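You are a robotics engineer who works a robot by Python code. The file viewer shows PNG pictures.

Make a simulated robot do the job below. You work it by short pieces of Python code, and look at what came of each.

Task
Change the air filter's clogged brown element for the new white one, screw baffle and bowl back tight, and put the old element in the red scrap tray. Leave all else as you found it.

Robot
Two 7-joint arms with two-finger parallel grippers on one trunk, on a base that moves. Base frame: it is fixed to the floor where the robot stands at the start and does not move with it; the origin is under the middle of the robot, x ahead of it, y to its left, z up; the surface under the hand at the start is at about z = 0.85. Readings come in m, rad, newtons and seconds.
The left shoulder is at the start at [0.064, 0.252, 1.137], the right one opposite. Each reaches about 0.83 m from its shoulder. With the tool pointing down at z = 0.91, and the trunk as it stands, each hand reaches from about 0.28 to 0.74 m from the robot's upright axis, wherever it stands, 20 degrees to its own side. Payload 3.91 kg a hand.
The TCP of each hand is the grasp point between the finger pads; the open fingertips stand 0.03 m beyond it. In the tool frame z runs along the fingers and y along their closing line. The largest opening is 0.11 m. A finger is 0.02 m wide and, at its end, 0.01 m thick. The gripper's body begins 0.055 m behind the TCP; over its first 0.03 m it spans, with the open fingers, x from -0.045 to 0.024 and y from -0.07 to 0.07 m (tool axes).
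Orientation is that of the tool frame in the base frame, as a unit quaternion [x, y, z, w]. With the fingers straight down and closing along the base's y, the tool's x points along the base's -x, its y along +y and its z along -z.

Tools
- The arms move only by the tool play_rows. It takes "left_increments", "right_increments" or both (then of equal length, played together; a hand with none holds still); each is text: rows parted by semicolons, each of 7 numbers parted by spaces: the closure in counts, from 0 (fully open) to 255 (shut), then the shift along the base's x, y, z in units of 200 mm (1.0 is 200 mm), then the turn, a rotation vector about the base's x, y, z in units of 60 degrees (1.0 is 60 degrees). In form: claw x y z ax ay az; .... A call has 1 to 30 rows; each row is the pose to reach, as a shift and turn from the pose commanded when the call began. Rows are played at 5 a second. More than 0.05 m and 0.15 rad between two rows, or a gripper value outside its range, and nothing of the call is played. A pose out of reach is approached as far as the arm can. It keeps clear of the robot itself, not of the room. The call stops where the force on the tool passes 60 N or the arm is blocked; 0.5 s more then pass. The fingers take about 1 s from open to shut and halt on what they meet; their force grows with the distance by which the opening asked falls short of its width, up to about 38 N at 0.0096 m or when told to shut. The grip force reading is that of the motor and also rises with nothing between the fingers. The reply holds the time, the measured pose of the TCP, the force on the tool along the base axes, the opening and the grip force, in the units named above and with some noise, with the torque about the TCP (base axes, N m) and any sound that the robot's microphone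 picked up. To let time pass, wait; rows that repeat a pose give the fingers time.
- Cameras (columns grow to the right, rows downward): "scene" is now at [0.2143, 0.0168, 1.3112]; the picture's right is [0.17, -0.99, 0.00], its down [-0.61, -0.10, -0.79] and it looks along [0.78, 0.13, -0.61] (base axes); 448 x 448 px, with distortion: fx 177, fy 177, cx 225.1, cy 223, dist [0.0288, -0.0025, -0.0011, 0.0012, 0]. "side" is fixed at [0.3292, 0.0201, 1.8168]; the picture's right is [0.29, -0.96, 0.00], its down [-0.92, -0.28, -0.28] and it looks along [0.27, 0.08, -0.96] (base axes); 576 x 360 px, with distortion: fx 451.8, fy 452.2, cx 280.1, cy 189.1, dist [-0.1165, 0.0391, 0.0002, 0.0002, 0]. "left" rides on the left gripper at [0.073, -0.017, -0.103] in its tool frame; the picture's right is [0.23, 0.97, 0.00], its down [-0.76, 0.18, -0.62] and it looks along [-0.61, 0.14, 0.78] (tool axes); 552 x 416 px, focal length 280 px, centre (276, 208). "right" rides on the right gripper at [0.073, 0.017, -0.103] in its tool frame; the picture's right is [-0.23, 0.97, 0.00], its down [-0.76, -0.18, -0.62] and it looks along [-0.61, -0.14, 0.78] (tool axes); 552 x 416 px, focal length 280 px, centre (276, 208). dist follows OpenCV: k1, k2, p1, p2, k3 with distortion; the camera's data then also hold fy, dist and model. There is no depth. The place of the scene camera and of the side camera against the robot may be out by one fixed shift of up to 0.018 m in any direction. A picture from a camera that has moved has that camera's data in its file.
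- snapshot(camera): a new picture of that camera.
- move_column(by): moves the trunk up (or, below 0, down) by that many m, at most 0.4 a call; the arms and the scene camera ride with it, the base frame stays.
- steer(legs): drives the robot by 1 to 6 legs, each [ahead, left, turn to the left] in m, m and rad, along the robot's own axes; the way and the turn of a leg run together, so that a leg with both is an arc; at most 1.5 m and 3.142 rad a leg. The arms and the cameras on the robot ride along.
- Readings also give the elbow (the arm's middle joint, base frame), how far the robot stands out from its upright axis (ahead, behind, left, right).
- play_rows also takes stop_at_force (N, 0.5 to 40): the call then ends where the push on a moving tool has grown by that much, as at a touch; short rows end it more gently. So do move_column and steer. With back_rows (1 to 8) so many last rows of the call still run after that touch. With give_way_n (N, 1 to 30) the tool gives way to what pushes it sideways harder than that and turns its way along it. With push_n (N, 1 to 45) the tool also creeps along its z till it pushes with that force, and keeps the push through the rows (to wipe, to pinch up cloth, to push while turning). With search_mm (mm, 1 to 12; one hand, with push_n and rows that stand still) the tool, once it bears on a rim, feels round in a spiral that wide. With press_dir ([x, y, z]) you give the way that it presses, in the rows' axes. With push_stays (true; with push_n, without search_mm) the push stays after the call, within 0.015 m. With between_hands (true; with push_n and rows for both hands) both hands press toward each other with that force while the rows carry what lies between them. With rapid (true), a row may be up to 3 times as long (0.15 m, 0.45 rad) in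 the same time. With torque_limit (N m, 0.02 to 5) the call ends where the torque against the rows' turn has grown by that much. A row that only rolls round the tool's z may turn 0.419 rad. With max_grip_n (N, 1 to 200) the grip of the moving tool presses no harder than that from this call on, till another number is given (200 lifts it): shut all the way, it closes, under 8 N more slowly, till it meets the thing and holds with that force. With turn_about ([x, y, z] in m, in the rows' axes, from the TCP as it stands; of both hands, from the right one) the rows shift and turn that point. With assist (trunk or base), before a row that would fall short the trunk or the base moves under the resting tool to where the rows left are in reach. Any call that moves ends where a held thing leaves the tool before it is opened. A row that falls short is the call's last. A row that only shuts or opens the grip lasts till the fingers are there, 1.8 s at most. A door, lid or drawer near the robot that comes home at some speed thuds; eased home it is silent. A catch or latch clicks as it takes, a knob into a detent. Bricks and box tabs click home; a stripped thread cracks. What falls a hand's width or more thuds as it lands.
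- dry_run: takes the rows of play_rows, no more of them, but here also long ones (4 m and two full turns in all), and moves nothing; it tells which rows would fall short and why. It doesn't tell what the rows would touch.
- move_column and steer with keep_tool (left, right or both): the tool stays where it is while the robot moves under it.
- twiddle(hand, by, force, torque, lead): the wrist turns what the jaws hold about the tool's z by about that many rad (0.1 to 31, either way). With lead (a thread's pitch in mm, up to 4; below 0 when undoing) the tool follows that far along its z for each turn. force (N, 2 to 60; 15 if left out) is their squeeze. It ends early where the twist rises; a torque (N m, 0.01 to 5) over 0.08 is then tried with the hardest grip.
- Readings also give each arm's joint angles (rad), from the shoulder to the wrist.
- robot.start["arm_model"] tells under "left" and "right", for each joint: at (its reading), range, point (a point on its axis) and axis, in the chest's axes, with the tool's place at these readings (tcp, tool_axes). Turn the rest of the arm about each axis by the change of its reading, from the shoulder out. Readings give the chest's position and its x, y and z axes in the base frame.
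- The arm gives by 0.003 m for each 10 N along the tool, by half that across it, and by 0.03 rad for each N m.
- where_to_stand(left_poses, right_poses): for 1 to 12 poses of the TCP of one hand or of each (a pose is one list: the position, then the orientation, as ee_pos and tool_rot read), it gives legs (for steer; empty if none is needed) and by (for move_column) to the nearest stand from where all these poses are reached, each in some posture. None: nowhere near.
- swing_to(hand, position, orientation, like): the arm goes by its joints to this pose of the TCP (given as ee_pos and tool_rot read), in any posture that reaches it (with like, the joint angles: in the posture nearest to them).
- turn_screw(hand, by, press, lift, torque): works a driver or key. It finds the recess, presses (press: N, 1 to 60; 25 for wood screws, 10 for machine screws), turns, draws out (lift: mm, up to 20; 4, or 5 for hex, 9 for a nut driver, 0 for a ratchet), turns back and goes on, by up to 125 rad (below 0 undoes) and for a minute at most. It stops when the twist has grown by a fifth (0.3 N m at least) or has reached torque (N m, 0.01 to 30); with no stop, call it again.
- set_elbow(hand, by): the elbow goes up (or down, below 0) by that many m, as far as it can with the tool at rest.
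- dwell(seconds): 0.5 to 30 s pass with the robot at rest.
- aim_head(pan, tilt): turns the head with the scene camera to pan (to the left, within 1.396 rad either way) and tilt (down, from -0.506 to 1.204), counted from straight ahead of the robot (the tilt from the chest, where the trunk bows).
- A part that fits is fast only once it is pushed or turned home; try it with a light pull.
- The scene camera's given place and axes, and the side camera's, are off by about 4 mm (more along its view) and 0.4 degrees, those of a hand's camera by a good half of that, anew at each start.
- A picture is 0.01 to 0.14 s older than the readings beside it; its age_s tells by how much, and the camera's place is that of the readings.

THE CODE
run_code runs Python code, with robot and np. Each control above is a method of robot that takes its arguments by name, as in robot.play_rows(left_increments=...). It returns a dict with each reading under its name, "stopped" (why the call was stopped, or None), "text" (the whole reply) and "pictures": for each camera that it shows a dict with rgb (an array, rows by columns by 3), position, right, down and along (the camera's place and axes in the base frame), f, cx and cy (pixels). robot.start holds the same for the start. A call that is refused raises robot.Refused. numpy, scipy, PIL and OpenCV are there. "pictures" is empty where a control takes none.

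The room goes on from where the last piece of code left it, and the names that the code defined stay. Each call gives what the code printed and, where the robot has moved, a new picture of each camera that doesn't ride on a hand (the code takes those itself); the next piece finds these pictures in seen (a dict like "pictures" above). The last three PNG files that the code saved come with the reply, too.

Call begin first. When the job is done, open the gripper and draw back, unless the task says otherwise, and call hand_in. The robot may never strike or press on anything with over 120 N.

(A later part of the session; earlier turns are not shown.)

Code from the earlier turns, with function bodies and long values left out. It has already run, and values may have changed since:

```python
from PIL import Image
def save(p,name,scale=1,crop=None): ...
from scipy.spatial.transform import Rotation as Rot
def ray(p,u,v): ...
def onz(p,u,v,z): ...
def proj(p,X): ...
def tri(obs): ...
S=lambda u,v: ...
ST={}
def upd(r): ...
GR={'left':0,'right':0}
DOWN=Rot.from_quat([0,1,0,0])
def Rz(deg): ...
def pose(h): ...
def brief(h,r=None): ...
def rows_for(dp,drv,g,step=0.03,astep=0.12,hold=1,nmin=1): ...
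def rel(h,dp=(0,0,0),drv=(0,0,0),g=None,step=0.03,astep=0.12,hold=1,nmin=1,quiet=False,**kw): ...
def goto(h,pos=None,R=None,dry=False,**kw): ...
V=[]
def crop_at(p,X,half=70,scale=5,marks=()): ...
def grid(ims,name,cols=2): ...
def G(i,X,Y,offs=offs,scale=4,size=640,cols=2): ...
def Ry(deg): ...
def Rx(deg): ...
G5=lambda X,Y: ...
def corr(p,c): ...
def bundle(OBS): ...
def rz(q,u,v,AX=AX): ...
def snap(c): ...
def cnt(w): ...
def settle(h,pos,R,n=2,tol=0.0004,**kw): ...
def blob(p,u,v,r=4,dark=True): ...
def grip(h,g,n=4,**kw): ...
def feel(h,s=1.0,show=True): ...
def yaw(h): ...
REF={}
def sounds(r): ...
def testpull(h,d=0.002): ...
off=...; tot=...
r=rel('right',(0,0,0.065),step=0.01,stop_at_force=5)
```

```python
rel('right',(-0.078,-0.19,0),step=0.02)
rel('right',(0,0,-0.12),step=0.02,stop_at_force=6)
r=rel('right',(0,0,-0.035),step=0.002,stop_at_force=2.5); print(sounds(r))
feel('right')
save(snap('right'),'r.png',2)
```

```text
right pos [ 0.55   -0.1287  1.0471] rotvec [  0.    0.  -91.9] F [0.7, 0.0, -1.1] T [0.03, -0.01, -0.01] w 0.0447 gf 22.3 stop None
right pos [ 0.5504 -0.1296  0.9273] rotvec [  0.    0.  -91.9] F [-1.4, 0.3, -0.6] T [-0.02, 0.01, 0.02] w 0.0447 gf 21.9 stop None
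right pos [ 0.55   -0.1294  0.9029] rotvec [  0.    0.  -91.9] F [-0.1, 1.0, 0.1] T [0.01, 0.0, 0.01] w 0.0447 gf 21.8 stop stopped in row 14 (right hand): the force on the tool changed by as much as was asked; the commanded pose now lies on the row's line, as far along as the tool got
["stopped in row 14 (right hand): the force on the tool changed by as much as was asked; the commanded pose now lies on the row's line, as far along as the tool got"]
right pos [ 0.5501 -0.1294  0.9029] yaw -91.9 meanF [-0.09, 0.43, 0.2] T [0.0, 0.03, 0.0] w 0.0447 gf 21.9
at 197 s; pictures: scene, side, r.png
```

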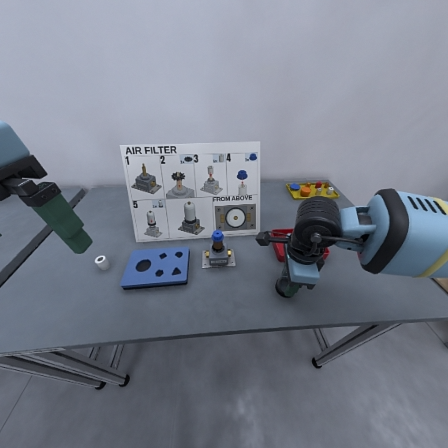

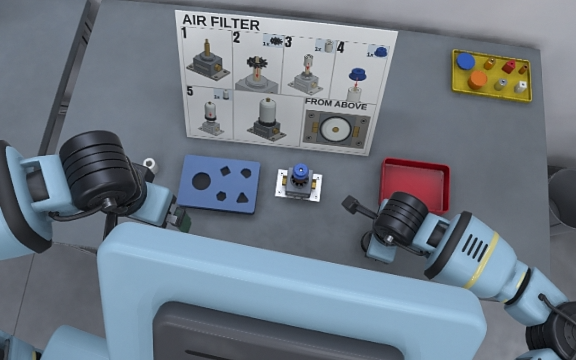

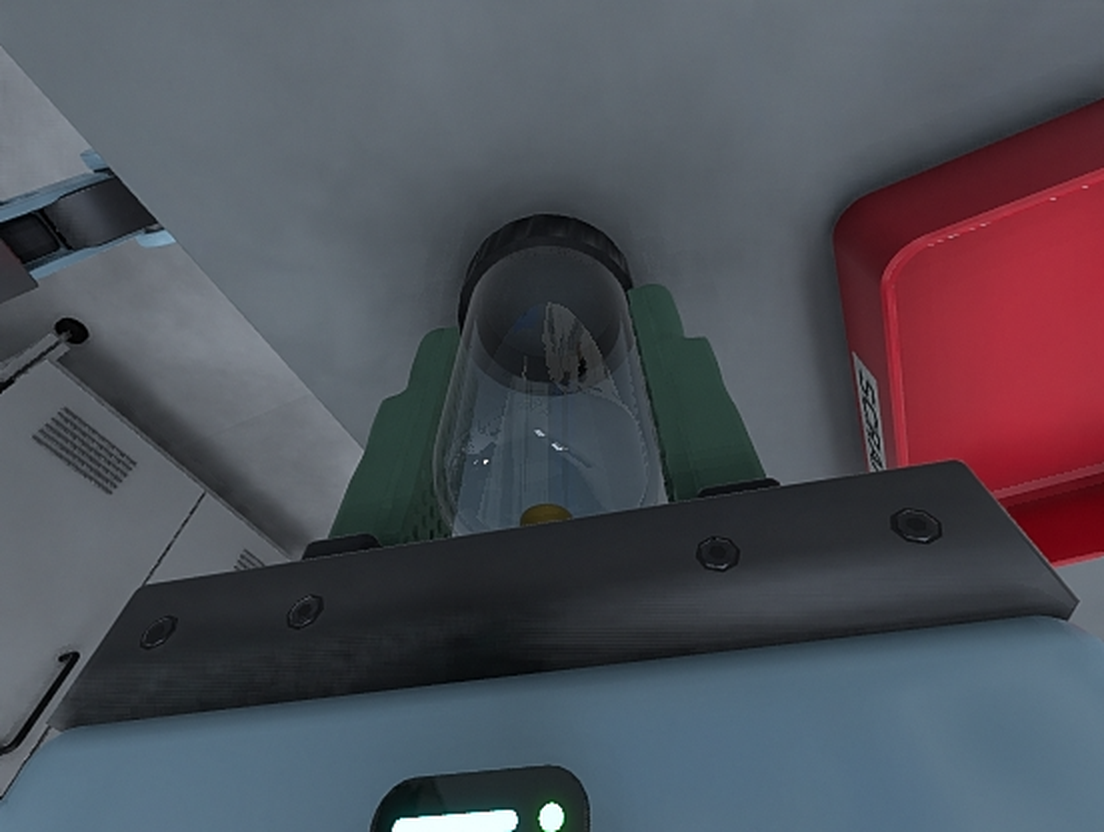

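```python
BOWL_PARK=pose('right'); REF['bowl_park']=snap('right')
grip('right',cnt(0.07),n=4)
REF['bowl_park_open']=snap('right')
rel('right',(0,0,0.12),step=0.02)
goto('right',(0.56,0.04,1.03),Rz(10)*DOWN)
goto('right',(0.565,0.048,0.985),Rz(10)*Ry(-42)*DOWN)
V.append(snap('right')); save(V[-1],'r.png',2)
a,o6=crop_at(V[-1],(0.628,0.06,0.925),80,6); Image.fromarray(a[::-1,::-1]).save('g.png'); print(o6)
```

```text
right pos [ 0.5496 -0.1291  1.0225] rotvec [  0.    0.  -91.9] F [-0.5, 0.7, -0.6] T [0.01, 0.01, -0.04] w 0.0698 gf 0.1 stop None
right pos [0.5602 0.0417 1.0319] rotvec [-0.2  0.2 10.1] F [-0.6, 0.0, 0.3] T [0.0, -0.03, -0.02] w 0.0698 gf 0.0 stop None
right pos [0.5643 0.0466 0.9839] rotvec [  3.8 -42.4   9.4] F [-0.5, -0.3, -0.1] T [0.0, -0.01, 0.01] w 0.0698 gf 0.0 stop None
(203, 58)
at 206 s; pictures: scene, side, r.png, g.png
```

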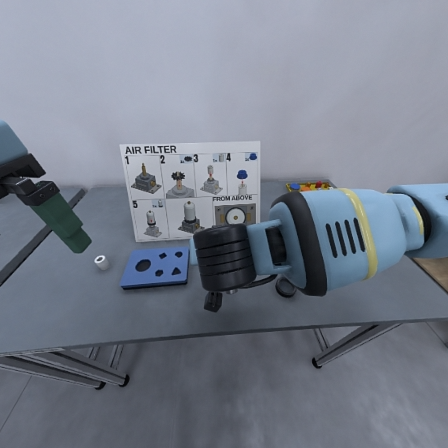

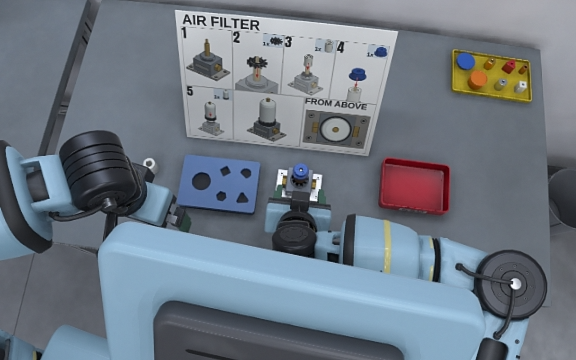

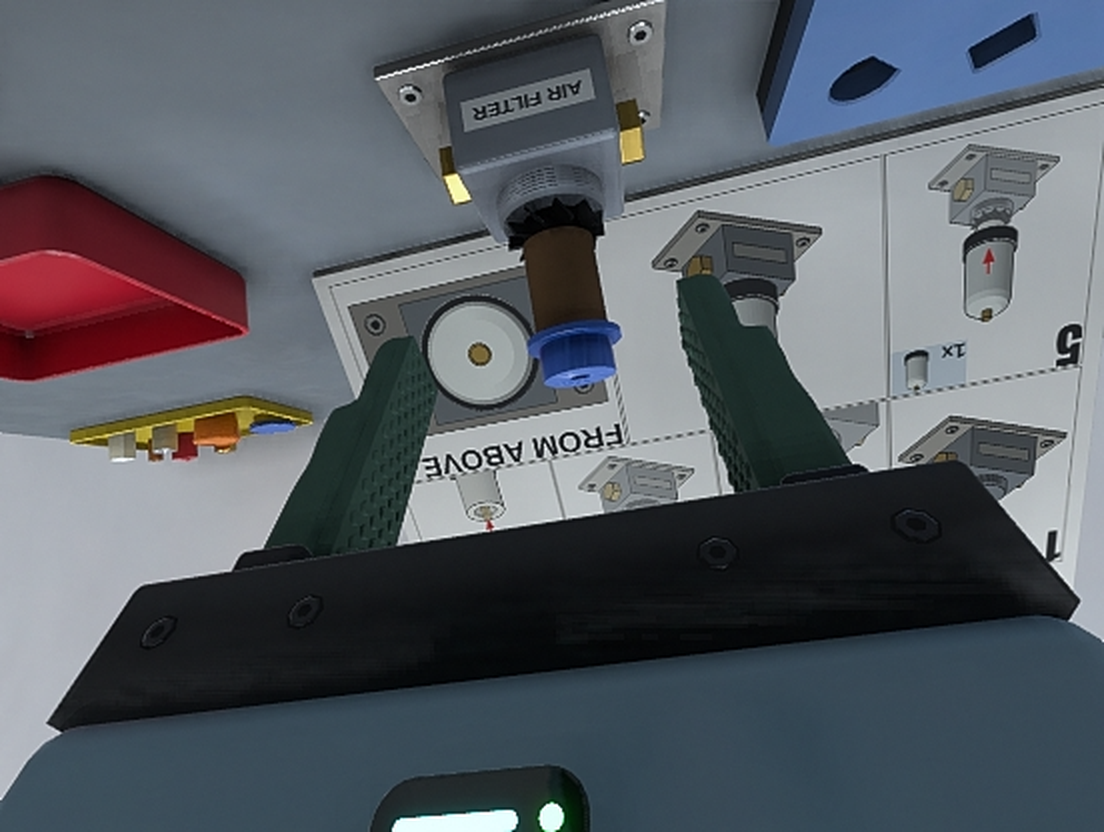

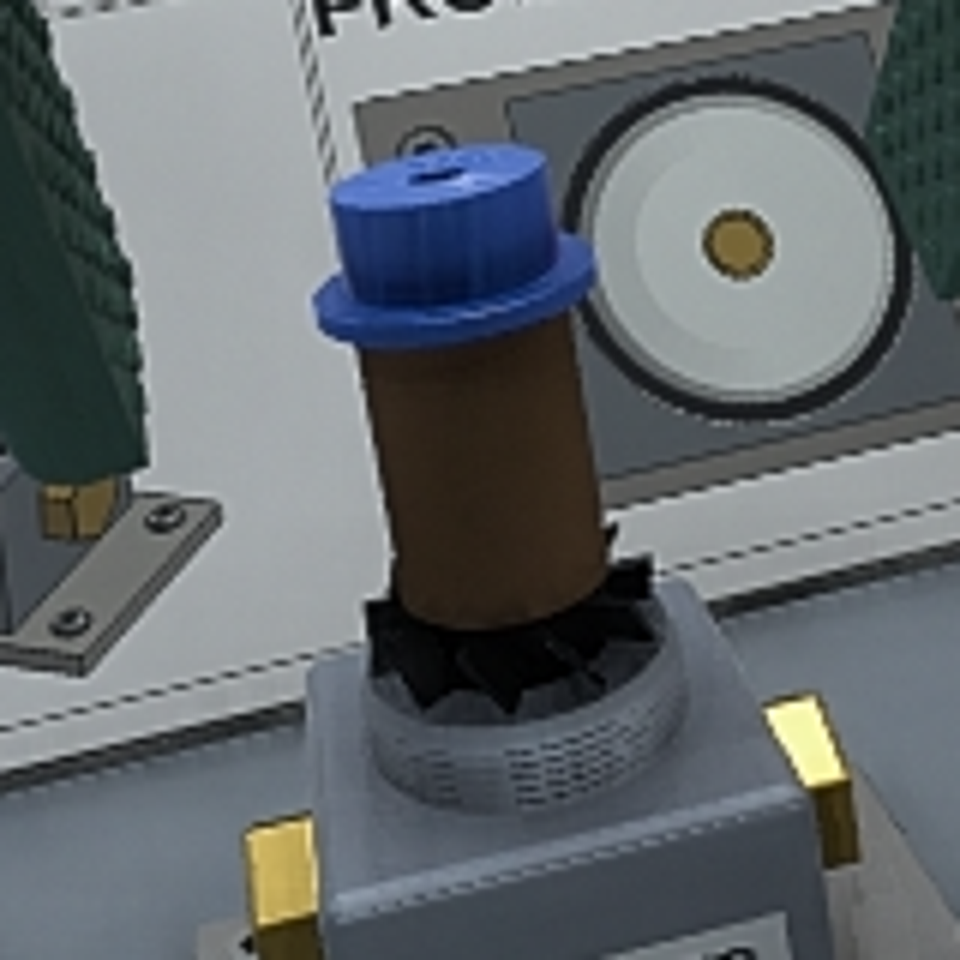

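```python
q=V[6]
G6=lambda X,Y:(o6[0]+(959-X+.5)/6-.5,o6[1]+(959-Y+.5)/6-.5)
def oncyl(q,u,v,r,AX=AX):
    o,d=ray(q,u,v); a=d[:2]@d[:2]; b=2*d[:2]@(o[:2]-AX); c=(o[:2]-AX)@(o[:2]-AX)-r*r
    t=(-b-np.sqrt(b*b-4*a*c))/(2*a); return (o+t*d)[2]
print('hole',rz(q,*G6(437,176)))
for n,(X,Y),r in [('knob top',(443,207),.0125),('knob bot',(455,302),.0125),('fl top',(460,325),.0167),('fl bot',(462,346),.0167),('el bot',(505,627),.0128),('neck top',(530,727),.0205),('neck bot',(540,808),.0205)]:
    print(n,round(oncyl(q,*G6(X,Y),r),4))
for n,(X,Y) in dict(nl=(366,720),nr=(688,680),el=(380,470),er=(592,450),vl=(365,605),vr=(652,560)).items(): print(n,rz(q,*G6(X,Y)))
goto('right',(0.57,0.05,1.04),Rz(0)*DOWN)
goto('right',(0.6283,0.0607,1.02),Rz(-90)*DOWN,g=cnt(0.029))
def avgpose(h,n=4,d=0.003):
    ps_=[];rs=[]
    for i in range(n):
        rel(h,(0,0,d),hold=1,quiet=True); ps_.append(pose(h)[0]-[0,0,d]); rs.append(pose(h)[1])
        rel(h,(0,0,-d),hold=1,quiet=True); ps_.append(pose(h)[0]); rs.append(pose(h)[1])
    return np.mean(ps_,0),Rot.concatenate(rs).mean()
pm,Rm=avgpose('right'); print(pm,(Rm*DOWN.inv()).as_rotvec(degrees=True))
```

```text
hole (np.float64(1.4), np.float64(0.9619))
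knob top 0.9613
knob bot 0.9505
fl top 0.9492
fl bot 0.9468
el bot 0.9119
neck top 0.9038
neck bot 0.8941
nl (np.float64(18.2), np.float64(0.8976))
nr (np.float64(21.3), np.float64(0.8949))
el (np.float64(11.1), np.float64(0.9281))
er (np.float64(14.1), np.float64(0.9258))
vl (np.float64(15.8), np.float64(0.912))
vr (np.float64(19.2), np.float64(0.911))
right pos [0.5714 0.0499 1.04  ] rotvec [0.3 0.6 0. ] F [-0.1, 0.8, 0.0] T [0.0, 0.01, 0.03] w 0.0698 gf 0.2 stop None
right pos [0.6283 0.0597 1.0196] rotvec [ -0.6  -0.3 -90.5] F [0.6, 0.0, 1.6] T [0.01, 0.0, 0.0] w 0.029 gf 0.2 stop None
[0.6276 0.0603 1.02  ] [ -0.6364  -0.2546 -90.242 ]
at 214 s; pictures: scene, side
```

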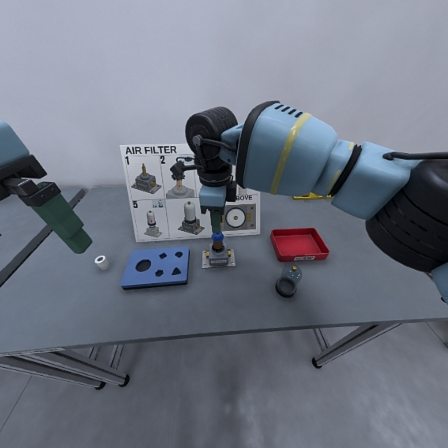

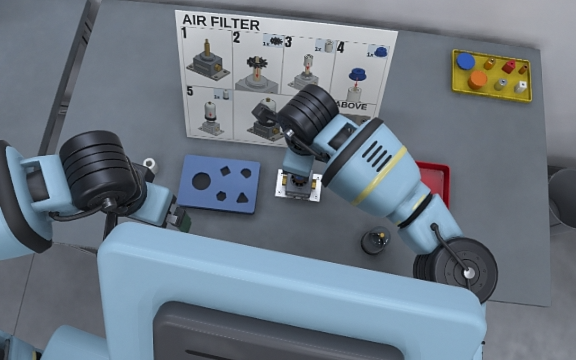

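```python
AXT=np.array([0.6283,0.0607])
def tilt(h):
    z=pose(h)[1].as_matrix()[:,2]; return np.round(np.degrees(z[:2]),2)
def align(h,pos,R,n=3,d=0.004):
    pm,Rm=avgpose(h,n,d)
    dp=np.array(pos)-pm; drv=(R*Rm.inv()).as_rotvec()
    rel(h,dp+[0,0,0.008],drv,hold=1,quiet=True); rel(h,(0,0,-0.008),hold=2,quiet=True)
    pm,Rm=avgpose(h,n,d); print('aligned',pm,'err',pm-pos,'tilt',tilt(h),'yaw',round(yaw(h),2))
    return pm
align('right',np.array([*AXT,1.005]),Rz(-90)*DOWN)
r=rel('right',(0,0,-0.032),step=0.002,stop_at_force=2.5)
feel('right')
save(snap('right'),'r.png',2)
```

```text
aligned [0.6284 0.0607 1.0053] err [0.0001 0.     0.0003] tilt [0.24 0.08] yaw -89.84
right pos [0.6291 0.0617 0.9809] rotvec [  0.1  -0.1 -89.8] F [-0.3, -0.2, 1.0] T [0.0, -0.01, 0.03] w 0.029 gf 0.1 stop stopped in row 14 (right hand): the force on the tool changed by as much as was asked; the commanded pose now lies on the row's line, as far along as the tool got
right pos [0.6292 0.0617 0.9809] yaw -89.8 meanF [0.03, 0.1, 0.48] T [-0.02, 0.01, 0.01] w 0.029 gf 0.0
at 226 s; pictures: scene, side, r.png
```

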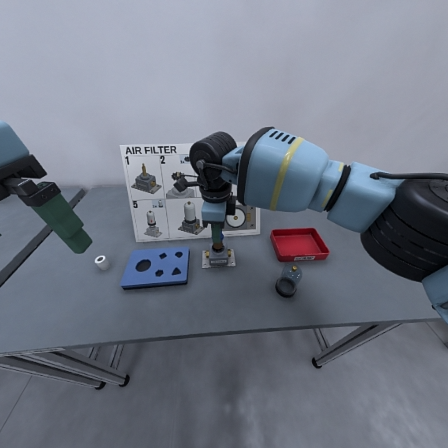

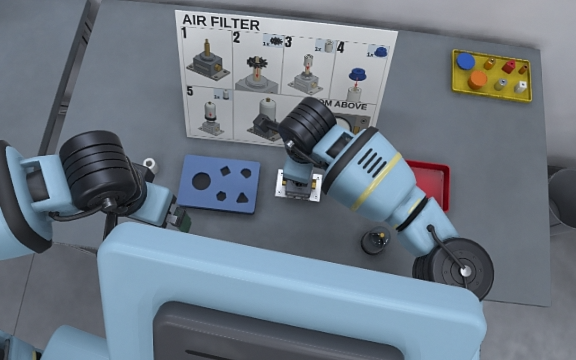

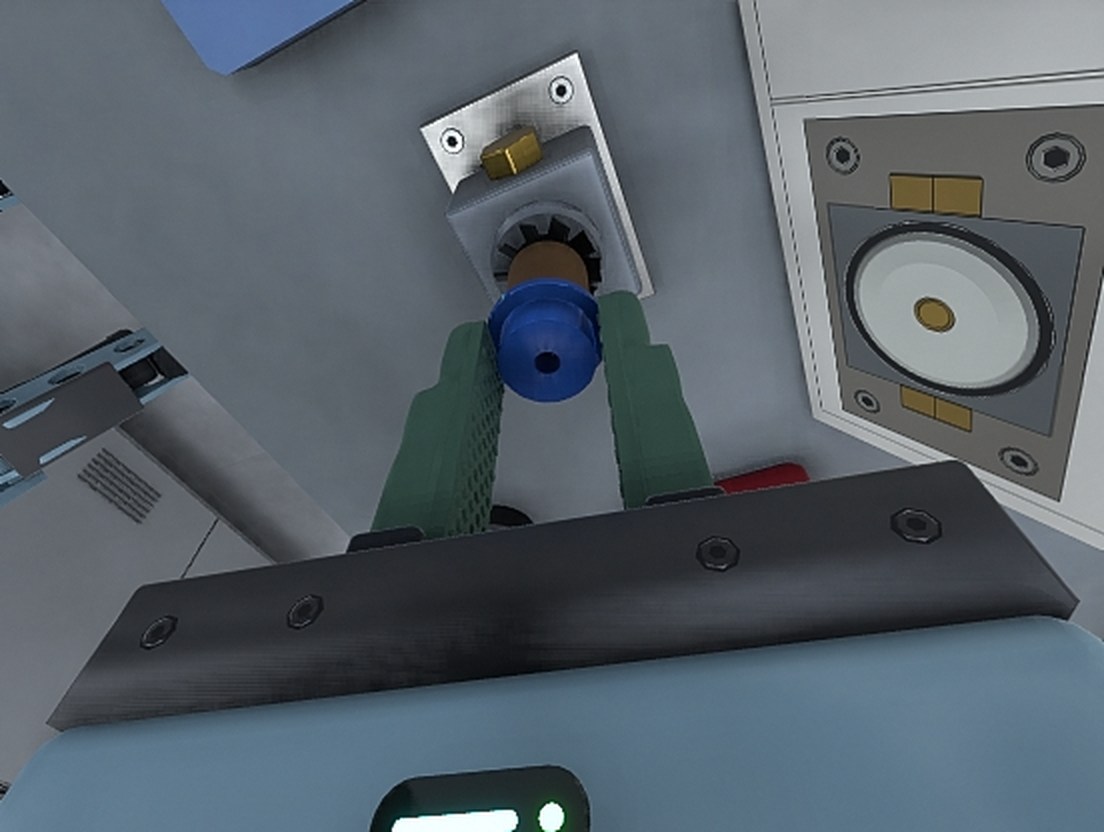

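```python
rel('right',(0,0,0.004),hold=1,quiet=True); rel('right',(0,0,-0.0028),hold=2)
grip('right',255,max_grip_n=20); feel('right')
REF['baffle_tight_-90']=snap('right')
grip('right',cnt(0.034),n=3)
rel('right',drv=(0,0,-np.pi/2),astep=0.3,hold=2,quiet=True)
grip('right',255,max_grip_n=20); feel('right')
REF['baffle_tight_-180']=snap('right'); save(REF['baffle_tight_-180'],'r.png',2)
```

```text
right pos [0.6287 0.0606 0.9824] rotvec [  0.3  -0.1 -89.8] F [0.3, 0.2, -1.2] T [0.0, -0.01, -0.02] w 0.029 gf 0.1 stop None
right pos [0.6284 0.061  0.9829] yaw -89.8 meanF [0.25, 0.15, 0.06] T [-0.01, 0.03, 0.01] w 0.0252 gf 17.3
right pos [0.6288 0.061  0.9831] yaw -179.9 meanF [-0.21, -0.42, 0.15] T [0.05, 0.06, 0.0] w 0.0242 gf 18.4
at 235 s; pictures: scene, side, r.png
```

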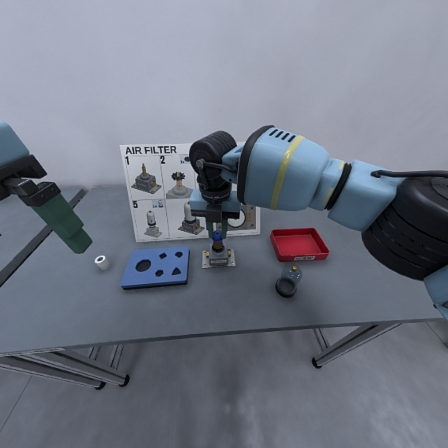

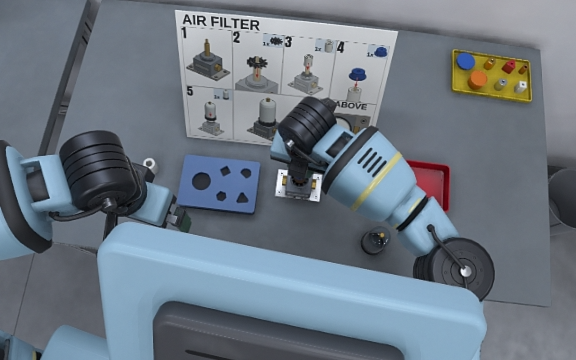

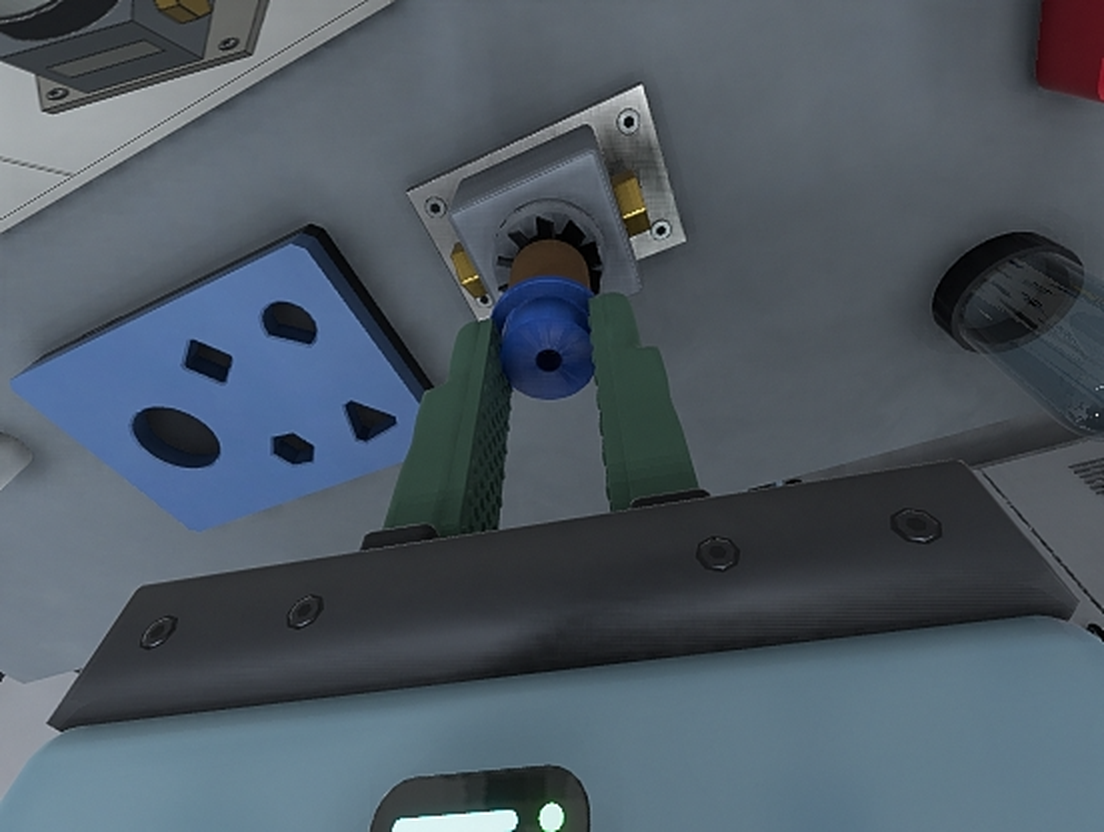

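```python
grip('right',255,max_grip_n=200); feel('right')
BOWL_TOT=tot; tot=0
for d in [0.012]*10+[0.05]*10:
    r=rel('right',drv=(0,0,d),hold=1,quiet=True); tot+=d
    print(round(tot,3),'j7',ST['right_joint angles'][6],'T',ST['right_ft_torque'],'F',ST['right_contact_force'],ST['right_grip_width'],ST['stopped'], sounds(r))
    if abs(ST['right_ft_torque'][2])>1.2: break
```

```text
right pos [0.6288 0.061  0.9831] yaw -179.9 meanF [0.26, 0.18, 0.12] T [0.09, 0.02, 0.05] w 0.0237 gf 37.2
0.012 j7 1.124 T [0.01, -0.07, -0.12] F [-0.5, 0.3, -0.1] 0.0237 None []
0.024 j7 1.117 T [-0.01, -0.01, -0.09] F [-0.6, -0.1, -0.4] 0.0237 None []
0.036 j7 1.101 T [0.02, 0.02, -0.11] F [-0.2, 0.5, 0.1] 0.0237 None []
0.048 j7 1.093 T [-0.05, 0.0, -0.15] F [-0.2, 0.3, 0.5] 0.0237 None []
0.06 j7 1.079 T [0.0, 0.02, -0.11] F [-0.5, 0.5, 1.0] 0.0237 None []
0.072 j7 1.07 T [0.05, -0.03, -0.14] F [0.3, -0.2, 0.2] 0.0237 None []
0.084 j7 1.054 T [0.02, 0.03, -0.1] F [0.1, 0.3, 0.8] 0.0237 None []
0.096 j7 1.045 T [0.04, 0.05, -0.12] F [-0.7, -0.1, -0.8] 0.0237 None []
0.108 j7 1.03 T [-0.02, 0.0, -0.12] F [-0.5, -0.1, 0.0] 0.0237 None []
0.12 j7 1.021 T [0.0, -0.03, -0.14] F [0.0, 0.6, 0.0] 0.0237 None []
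0.17 j7 0.972 T [0.01, 0.02, -0.12] F [-0.1, -0.1, 0.1] 0.0237 None []
0.22 j7 0.922 T [0.01, 0.01, -0.1] F [-0.2, 0.7, 0.3] 0.0237 None []
0.27 j7 0.869 T [0.01, 0.03, -0.14] F [0.5, -0.3, 1.2] 0.0237 None []
0.32 j7 0.822 T [-0.03, 0.01, -0.14] F [-0.2, 0.4, -0.4] 0.0237 None []
0.37 j7 0.773 T [-0.01, -0.01, -0.16] F [-0.7, -0.1, -0.2] 0.0237 None []
0.42 j7 0.721 T [0.02, -0.02, -0.09] F [-0.5, 0.1, -0.8] 0.0237 None []
0.47 j7 0.674 T [0.02, 0.01, -0.1] F [-0.7, -0.8, -0.4] 0.0237 None []
0.52 j7 0.621 T [-0.01, 0.01, -0.11] F [0.4, 1.8, 0.3] 0.0237 None []
0.57 j7 0.574 T [0.01, -0.08, -0.15] F [0.4, 2.8, -0.2] 0.0237 None []
0.62 j7 0.52 T [0.07, 0.02, -0.05] F [-0.3, 0.1, 0.2] 0.0237 None []
at 248 s; pictures: scene, side
```

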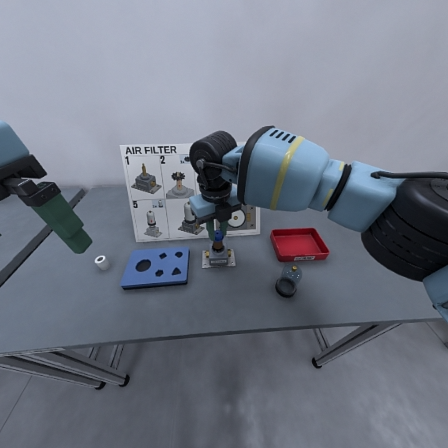

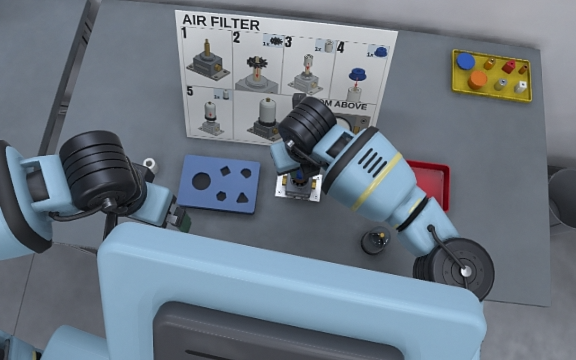

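```python
def mT(h,n=4):
    T=[]
    for i in range(n):
        r=upd(robot.play_rows(**{h+'_increments':f"{GR[h]} 0 0 0 0 0 0"})); T.append(r[h+'_ft_torque'])
    return np.round(np.mean(T,0),3)
for d in [0.1]*6+[0.32]*6:
    r=rel('right',(0,0,0.001*d/6.283),drv=(0,0,d),hold=2,quiet=True); tot+=d
    print(round(tot,3),'z',ST['right_ee_pos'][2],'T',mT('right',2),'F',r['right_mean force'],ST['right_grip_width'],ST['stopped'], sounds(r))
print(testpull('right'))
off=False
for s in range(4):
    grip('right',cnt(0.033),n=3)
    rel('right',drv=(0,0,-np.pi),astep=0.3,hold=1,quiet=True)
    grip('right',255,max_grip_n=22)
    for k in range(2):
        r=rel('right',(0,0,0.00025),(0,0,np.pi/2),astep=0.14,hold=3,quiet=True); tot+=np.pi/2
        f0=r['right_mean force']; T=r['right_ft_torque']; z0=r['right_ee_pos'][2]
        f,z=testpull('right')
        print(round(tot,2),'yaw',round(yaw('right')),'F',f0,'T',T,'z',z0,'pull',f,z,sounds(r))
        if f[2]>-1.5: off=True; break
    if off: break
print(off)
save(snap('right'),'r.png',2)
```

```text
0.72 z 0.9832 T [-0.01  -0.015 -0.005] F [-0.44, 0.34, 0.34] 0.0237 None []
0.82 z 0.9832 T [0.13  0.085 0.   ] F [0.14, 1.27, -0.49] 0.0237 None []
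0.92 z 0.9832 T [ 0.005 -0.01  -0.055] F [-0.11, 0.65, -0.04] 0.0237 None []
1.02 z 0.9833 T [ 0.   -0.02  0.  ] F [-0.43, 0.35, 0.27] 0.0237 None []
1.12 z 0.9833 T [-0.01   0.005 -0.02 ] F [-0.37, 0.15, 0.05] 0.0237 None []
1.22 z 0.9833 T [ 0.015  0.045 -0.005] F [-0.47, -0.37, 0.31] 0.0237 None []
1.54 z 0.9833 T [-0.02   0.095 -0.025] F [0.43, 2.15, 0.16] 0.0237 None []
1.86 z 0.9834 T [-0.03  0.1   0.01] F [-0.16, 2.67, -0.33] 0.0237 None []
2.18 z 0.9834 T [ 0.015 -0.045  0.02 ] F [0.16, -0.29, 0.14] 0.0237 None []
2.5 z 0.9834 T [-0.015  0.025  0.   ] F [0.25, 1.31, -0.04] 0.0237 None []
2.82 z 0.9834 T [0.015 0.01  0.045] F [-0.08, 0.42, -0.07] 0.0237 None []
3.14 z 0.9835 T [0.01 0.01 0.  ] F [0.28, 0.2, 0.06] 0.0237 None []
([-0.6, 0.03, -5.38], 0.9835)
4.71 yaw -90 F [0.0, -0.09, 0.12] T [-0.02, -0.05, 0.01] z 0.9838 pull [-0.33, 2.54, -5.2] 0.9838 []
6.28 yaw 0 F [-0.35, -0.17, -0.01] T [-0.02, -0.02, 0.02] z 0.984 pull [-2.95, -0.32, -4.57] 0.9836 []
7.85 yaw -90 F [0.81, 0.31, 2.65] T [0.02, 0.01, -0.03] z 0.9859 pull [-0.05, 0.17, -2.81] 0.9859 []
9.42 yaw 0 F [0.09, -0.41, 2.34] T [0.0, 0.04, -0.01] z 0.9861 pull [-0.38, 0.22, -2.85] 0.9861 []
10.99 yaw -90 F [1.62, 2.84, 0.31] T [0.0, 0.25, -0.03] z 0.9845 pull [1.43, 3.16, -3.73] 0.9845 []
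12.56 yaw 0 F [-3.17, -0.47, -0.12] T [0.02, 0.0, -0.03] z 0.9848 pull [-3.4, -0.16, -4.02] 0.9848 []
14.14 yaw -90 F [-0.43, 3.13, -0.11] T [0.01, -0.01, -0.01] z 0.9851 pull [-0.65, 2.66, -4.17] 0.9851 []
15.71 yaw 0 F [-3.7, -0.75, 0.07] T [0.01, 0.0, -0.03] z 0.9855 pull [-3.76, 0.18, -4.23] 0.9855 []
False
at 326 s; pictures: scene, side, r.png
```

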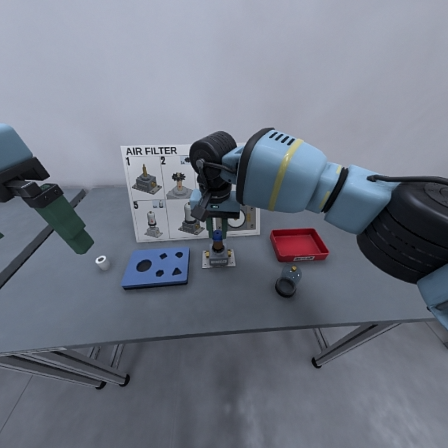

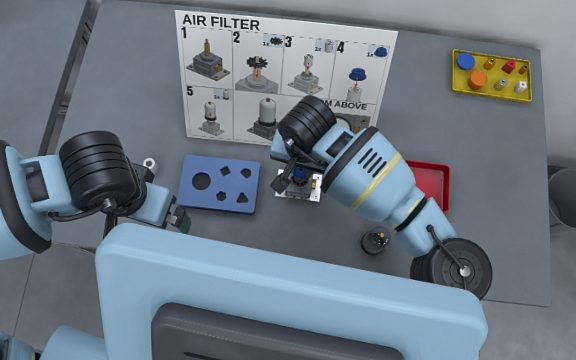

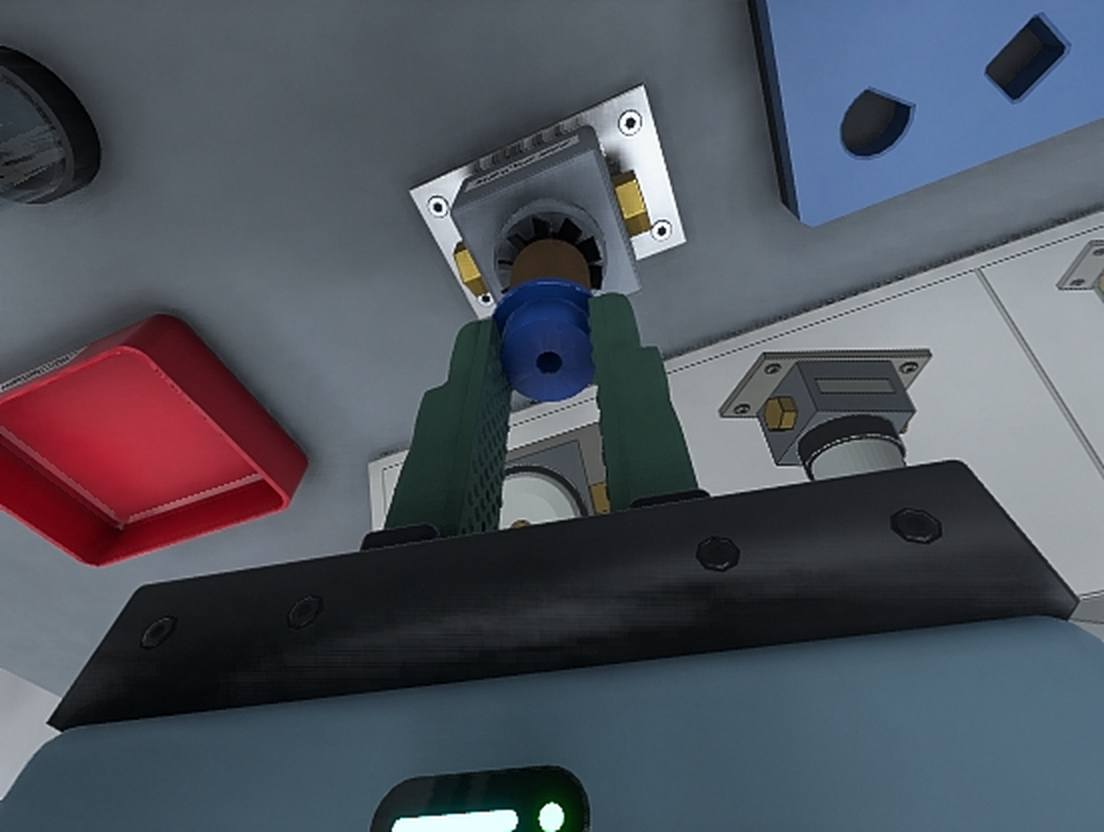

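```python
for s in range(6):
    grip('right',cnt(0.033),n=3)
    rel('right',(-0.0003,0.0001,0) if s==0 else (0,0,0),drv=(0,0,-np.pi),astep=0.3,hold=1,quiet=True)
    grip('right',255,max_grip_n=22)
    for k in range(2):
        r=rel('right',(0,0,0.00025),(0,0,np.pi/2),astep=0.14,hold=3,quiet=True); tot+=np.pi/2
        f0=r['right_mean force']; T=r['right_ft_torque']; z0=r['right_ee_pos'][2]
        f,z=testpull('right',0.0025)
        print(round(tot,2),'yaw',round(yaw('right')),'F',f0,'T',T,'z',z0,'pull',f,z,sounds(r))
        if f[2]>-1.5: off=True; break
    if off: break
print(off)
save(snap('right'),'r.png',2)
```

```text
17.28 yaw -90 F [0.01, 0.28, 0.21] T [-0.01, -0.02, 0.0] z 0.9861 pull [-1.37, -0.06, -7.97] 0.9861 []
18.85 yaw 0 F [-0.47, 0.0, 0.01] T [0.0, -0.01, 0.08] z 0.9864 pull [-1.83, -0.15, -8.02] 0.9864 []
20.42 yaw -90 F [0.39, 2.71, 0.1] T [0.02, 0.03, 0.0] z 0.9864 pull [-0.61, 0.66, -4.95] 0.9864 []
21.99 yaw 0 F [-0.5, 0.24, 0.04] T [-0.03, 0.02, 0.04] z 0.9867 pull [-0.65, -0.46, -5.04] 0.9867 []
23.56 yaw -90 F [0.04, 0.14, 0.33] T [0.0, -0.02, 0.02] z 0.9863 pull [-1.11, -0.11, -7.75] 0.9863 []
25.13 yaw 0 F [0.0, 0.05, -0.08] T [0.01, -0.01, 0.0] z 0.9865 pull [0.06, 0.21, -0.08] 0.9885 []
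True
at 372 s; pictures: scene, side, r.png
```

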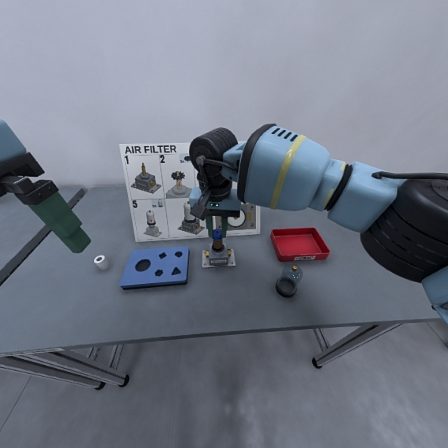

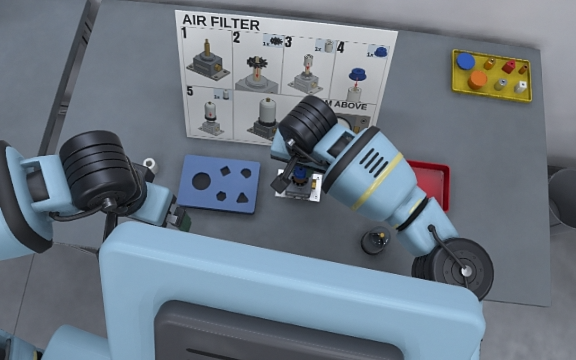

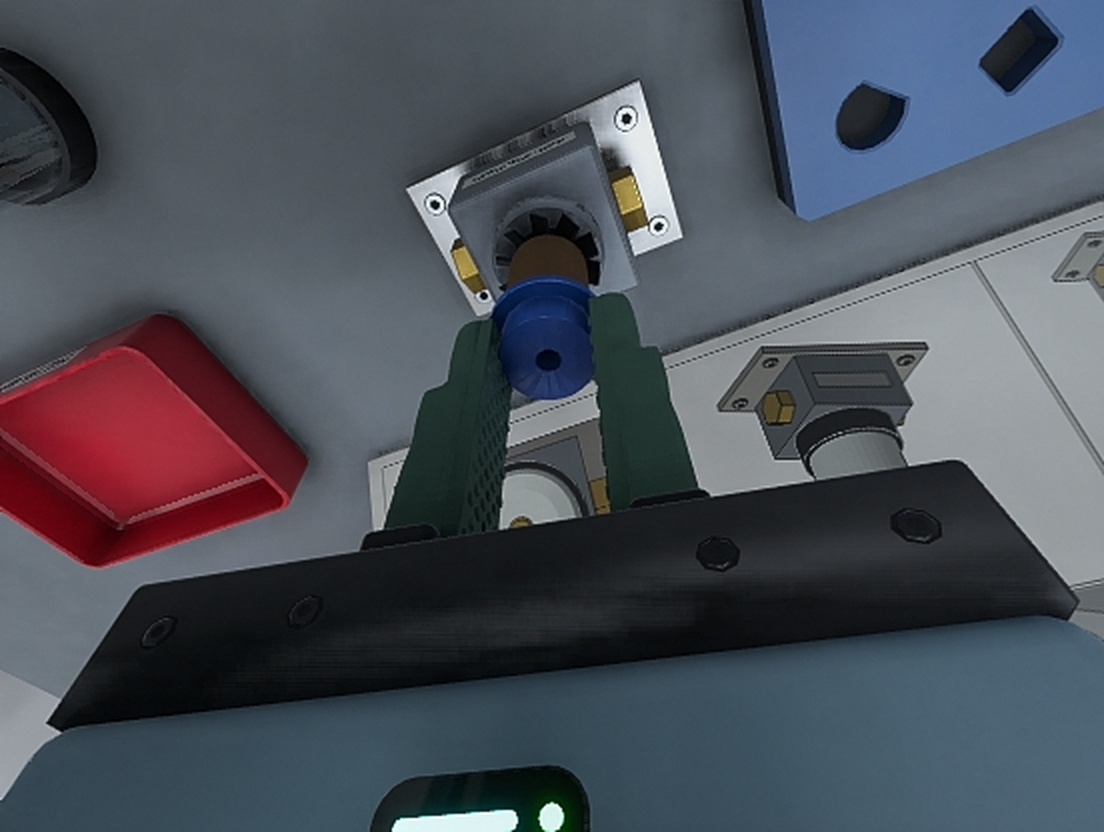

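```python
BAF_TOT=tot; REF['baffle_off']=snap('right'); BAF_OFF_POSE=pose('right'); print(ST['right_joint angles'])
r=rel('right',(0,0,0.04),step=0.005,stop_at_force=4); print(sounds(r))
REF['baffle_up']=snap('right')
pm,Rm=avgpose('right',3); print(pm,tilt('right')); BAF_XY=pm[:2].copy()
rel('right',(-0.108,-0.05,0),step=0.02)
save(snap('right'),'r.png',2)
```

```text
[2.089, -0.049, -1.531, 1.087, -1.538, 1.627, -2.002]
right pos [0.6283 0.0608 1.0258] rotvec [ 0.3  0.1 -0.1] F [-0.3, 0.6, -1.0] T [0.01, -0.02, -0.01] w 0.0242 gf 21.7 stop None
[]
[0.6286 0.0611 1.0257] [-0.11  0.23]
right pos [0.5212 0.0099 1.0262] rotvec [ 0.2  0.1 -0.1] F [-0.3, 0.9, -0.1] T [0.01, -0.02, 0.01] w 0.0242 gf 22.2 stop None
at 379 s; pictures: scene, side, r.png
```

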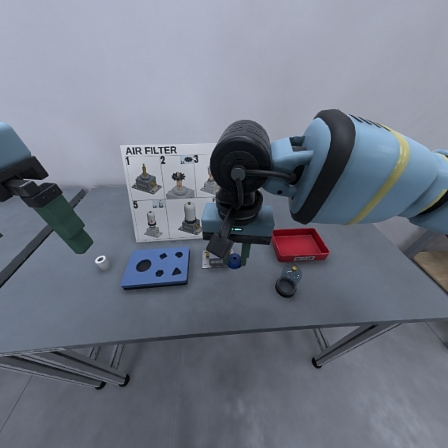

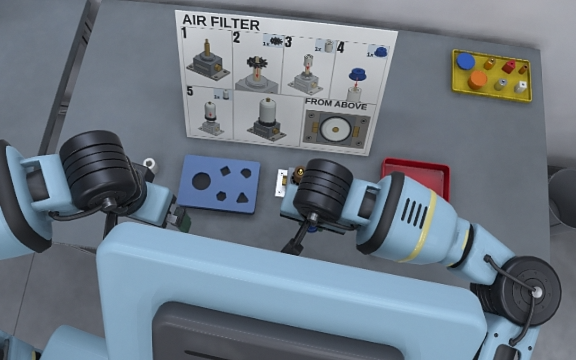

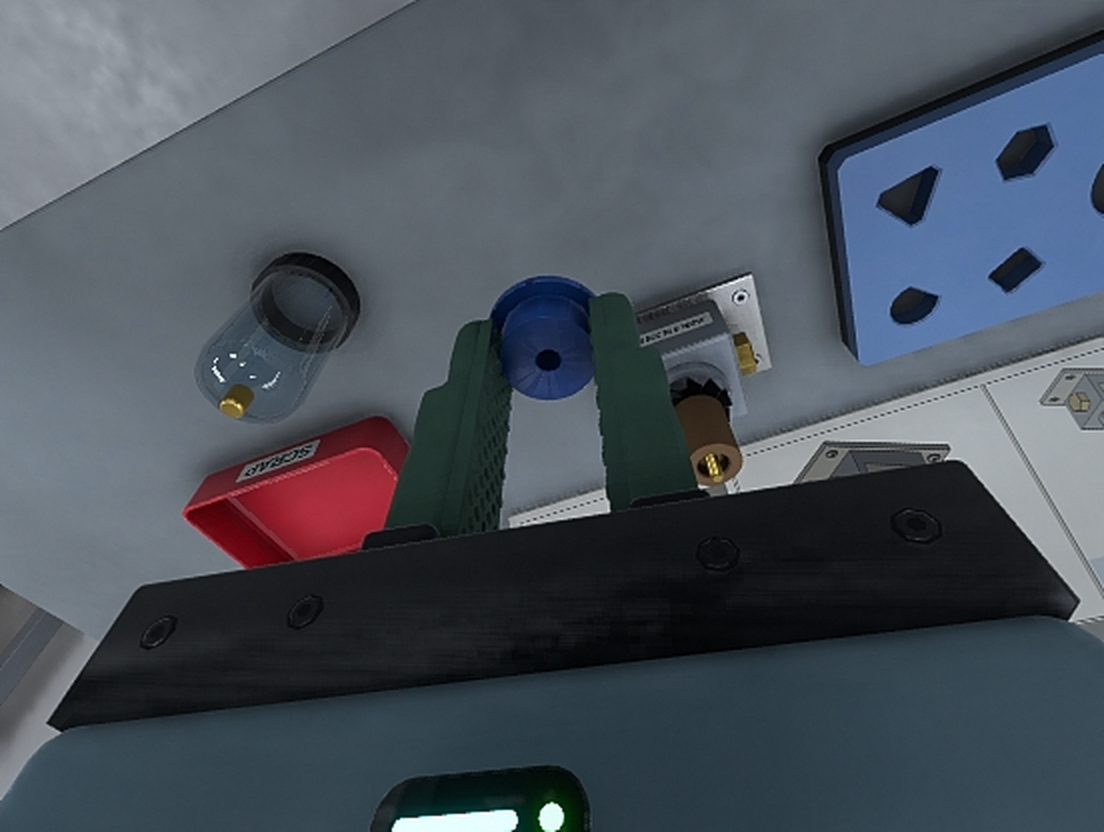

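```python
rel('right',(0,0,-0.115),step=0.02,stop_at_force=5); print(ST['right_elbow'])
r=rel('right',(0,0,-0.035),step=0.002,stop_at_force=2.5)
feel('right'); print(tilt('right'))
save(snap('right'),'r.png',2)
```

```text
right pos [0.5207 0.0111 0.9119] rotvec [ 0.2  0.1 -0.1] F [0.3, 0.2, -0.6] T [-0.02, -0.01, -0.03] w 0.0242 gf 21.8 stop None
[0.4725, -0.2945, 1.1156]
right pos [0.5206 0.0109 0.8832] rotvec [ 0.2  0.1 -0.1] F [0.0, 0.0, 0.1] T [0.05, 0.01, -0.02] w 0.0242 gf 21.6 stop stopped in row 16 (right hand): the force on the tool changed by as much as was asked; the commanded pose now lies on the row's line, as far along as the tool got
right pos [0.5206 0.0108 0.8832] yaw -0.1 meanF [0.31, 0.23, 0.14] T [0.02, 0.01, -0.03] w 0.0242 gf 22.2
[-0.11  0.23]
at 388 s; pictures: scene, side, r.png
```

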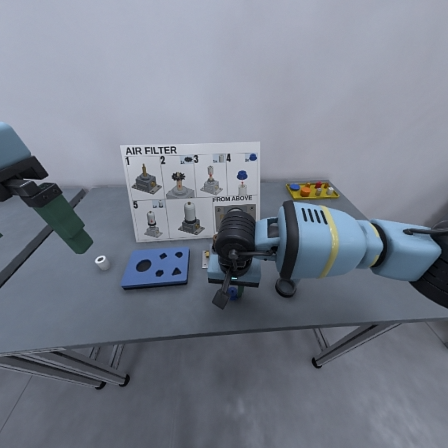

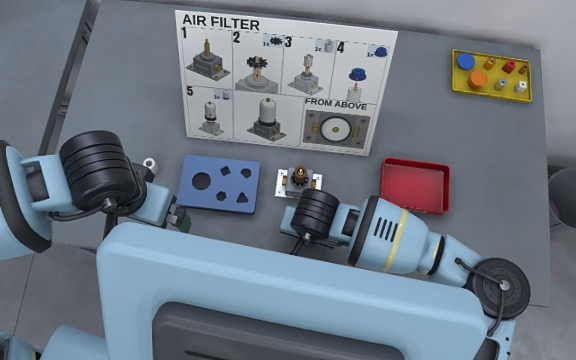

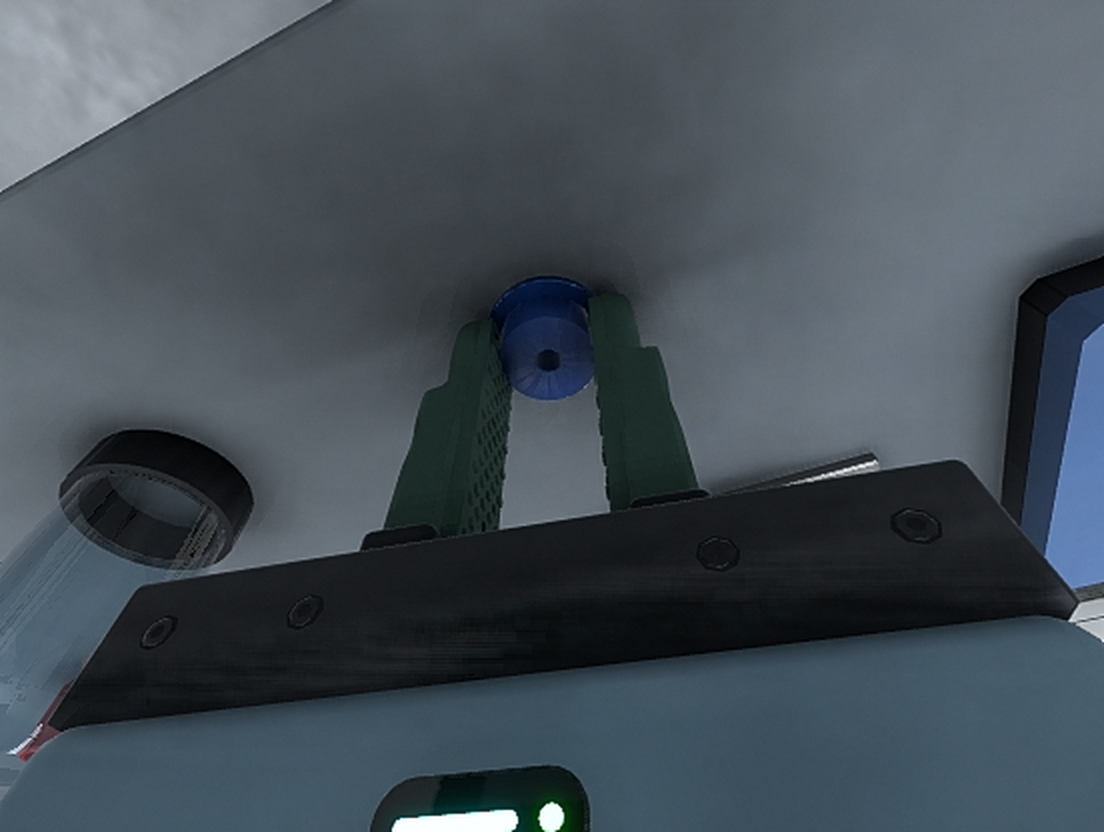

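```python
BAF_PARK=pose('right'); REF['baffle_park']=snap('right')
grip('right',cnt(0.042),n=4)
REF['baffle_park_open']=snap('right')
rel('right',(0,0,0.13),step=0.02)
rel('right',(0.108,0.05,0),step=0.02)
align('right',np.array([0.6284,0.0608,1.005]),Rz(0)*DOWN,n=2)
REF['old_above']=snap('right')
rel('right',(0,0,-0.052),step=0.005,stop_at_force=3)
save(snap('right'),'r.png',2)
a,_=crop_at(REF['old_above'],(0.628,0.06,0.925),60,7); Image.fromarray(a).save('g.png')
```

```text
right pos [0.5213 0.0116 1.0142] rotvec [ 0.2  0.1 -0.1] F [0.6, -0.5, 0.1] T [0.0, 0.0, 0.02] w 0.042 gf 0.0 stop None
right pos [0.6293 0.0602 1.0137] rotvec [ 0.2  0.1 -0.1] F [0.2, -0.1, 0.8] T [0.0, 0.01, -0.01] w 0.042 gf 0.1 stop None
aligned [0.6288 0.0612 1.0051] err [0.0004 0.0004 0.0001] tilt [-0.11 -0.23] yaw -0.0
right pos [0.6289 0.0603 0.9525] rotvec [-0.3  0.   0. ] F [0.4, -0.2, -0.5] T [0.03, -0.03, 0.03] w 0.042 gf 0.1 stop None
at 402 s; pictures: scene, side, r.png, g.png
```

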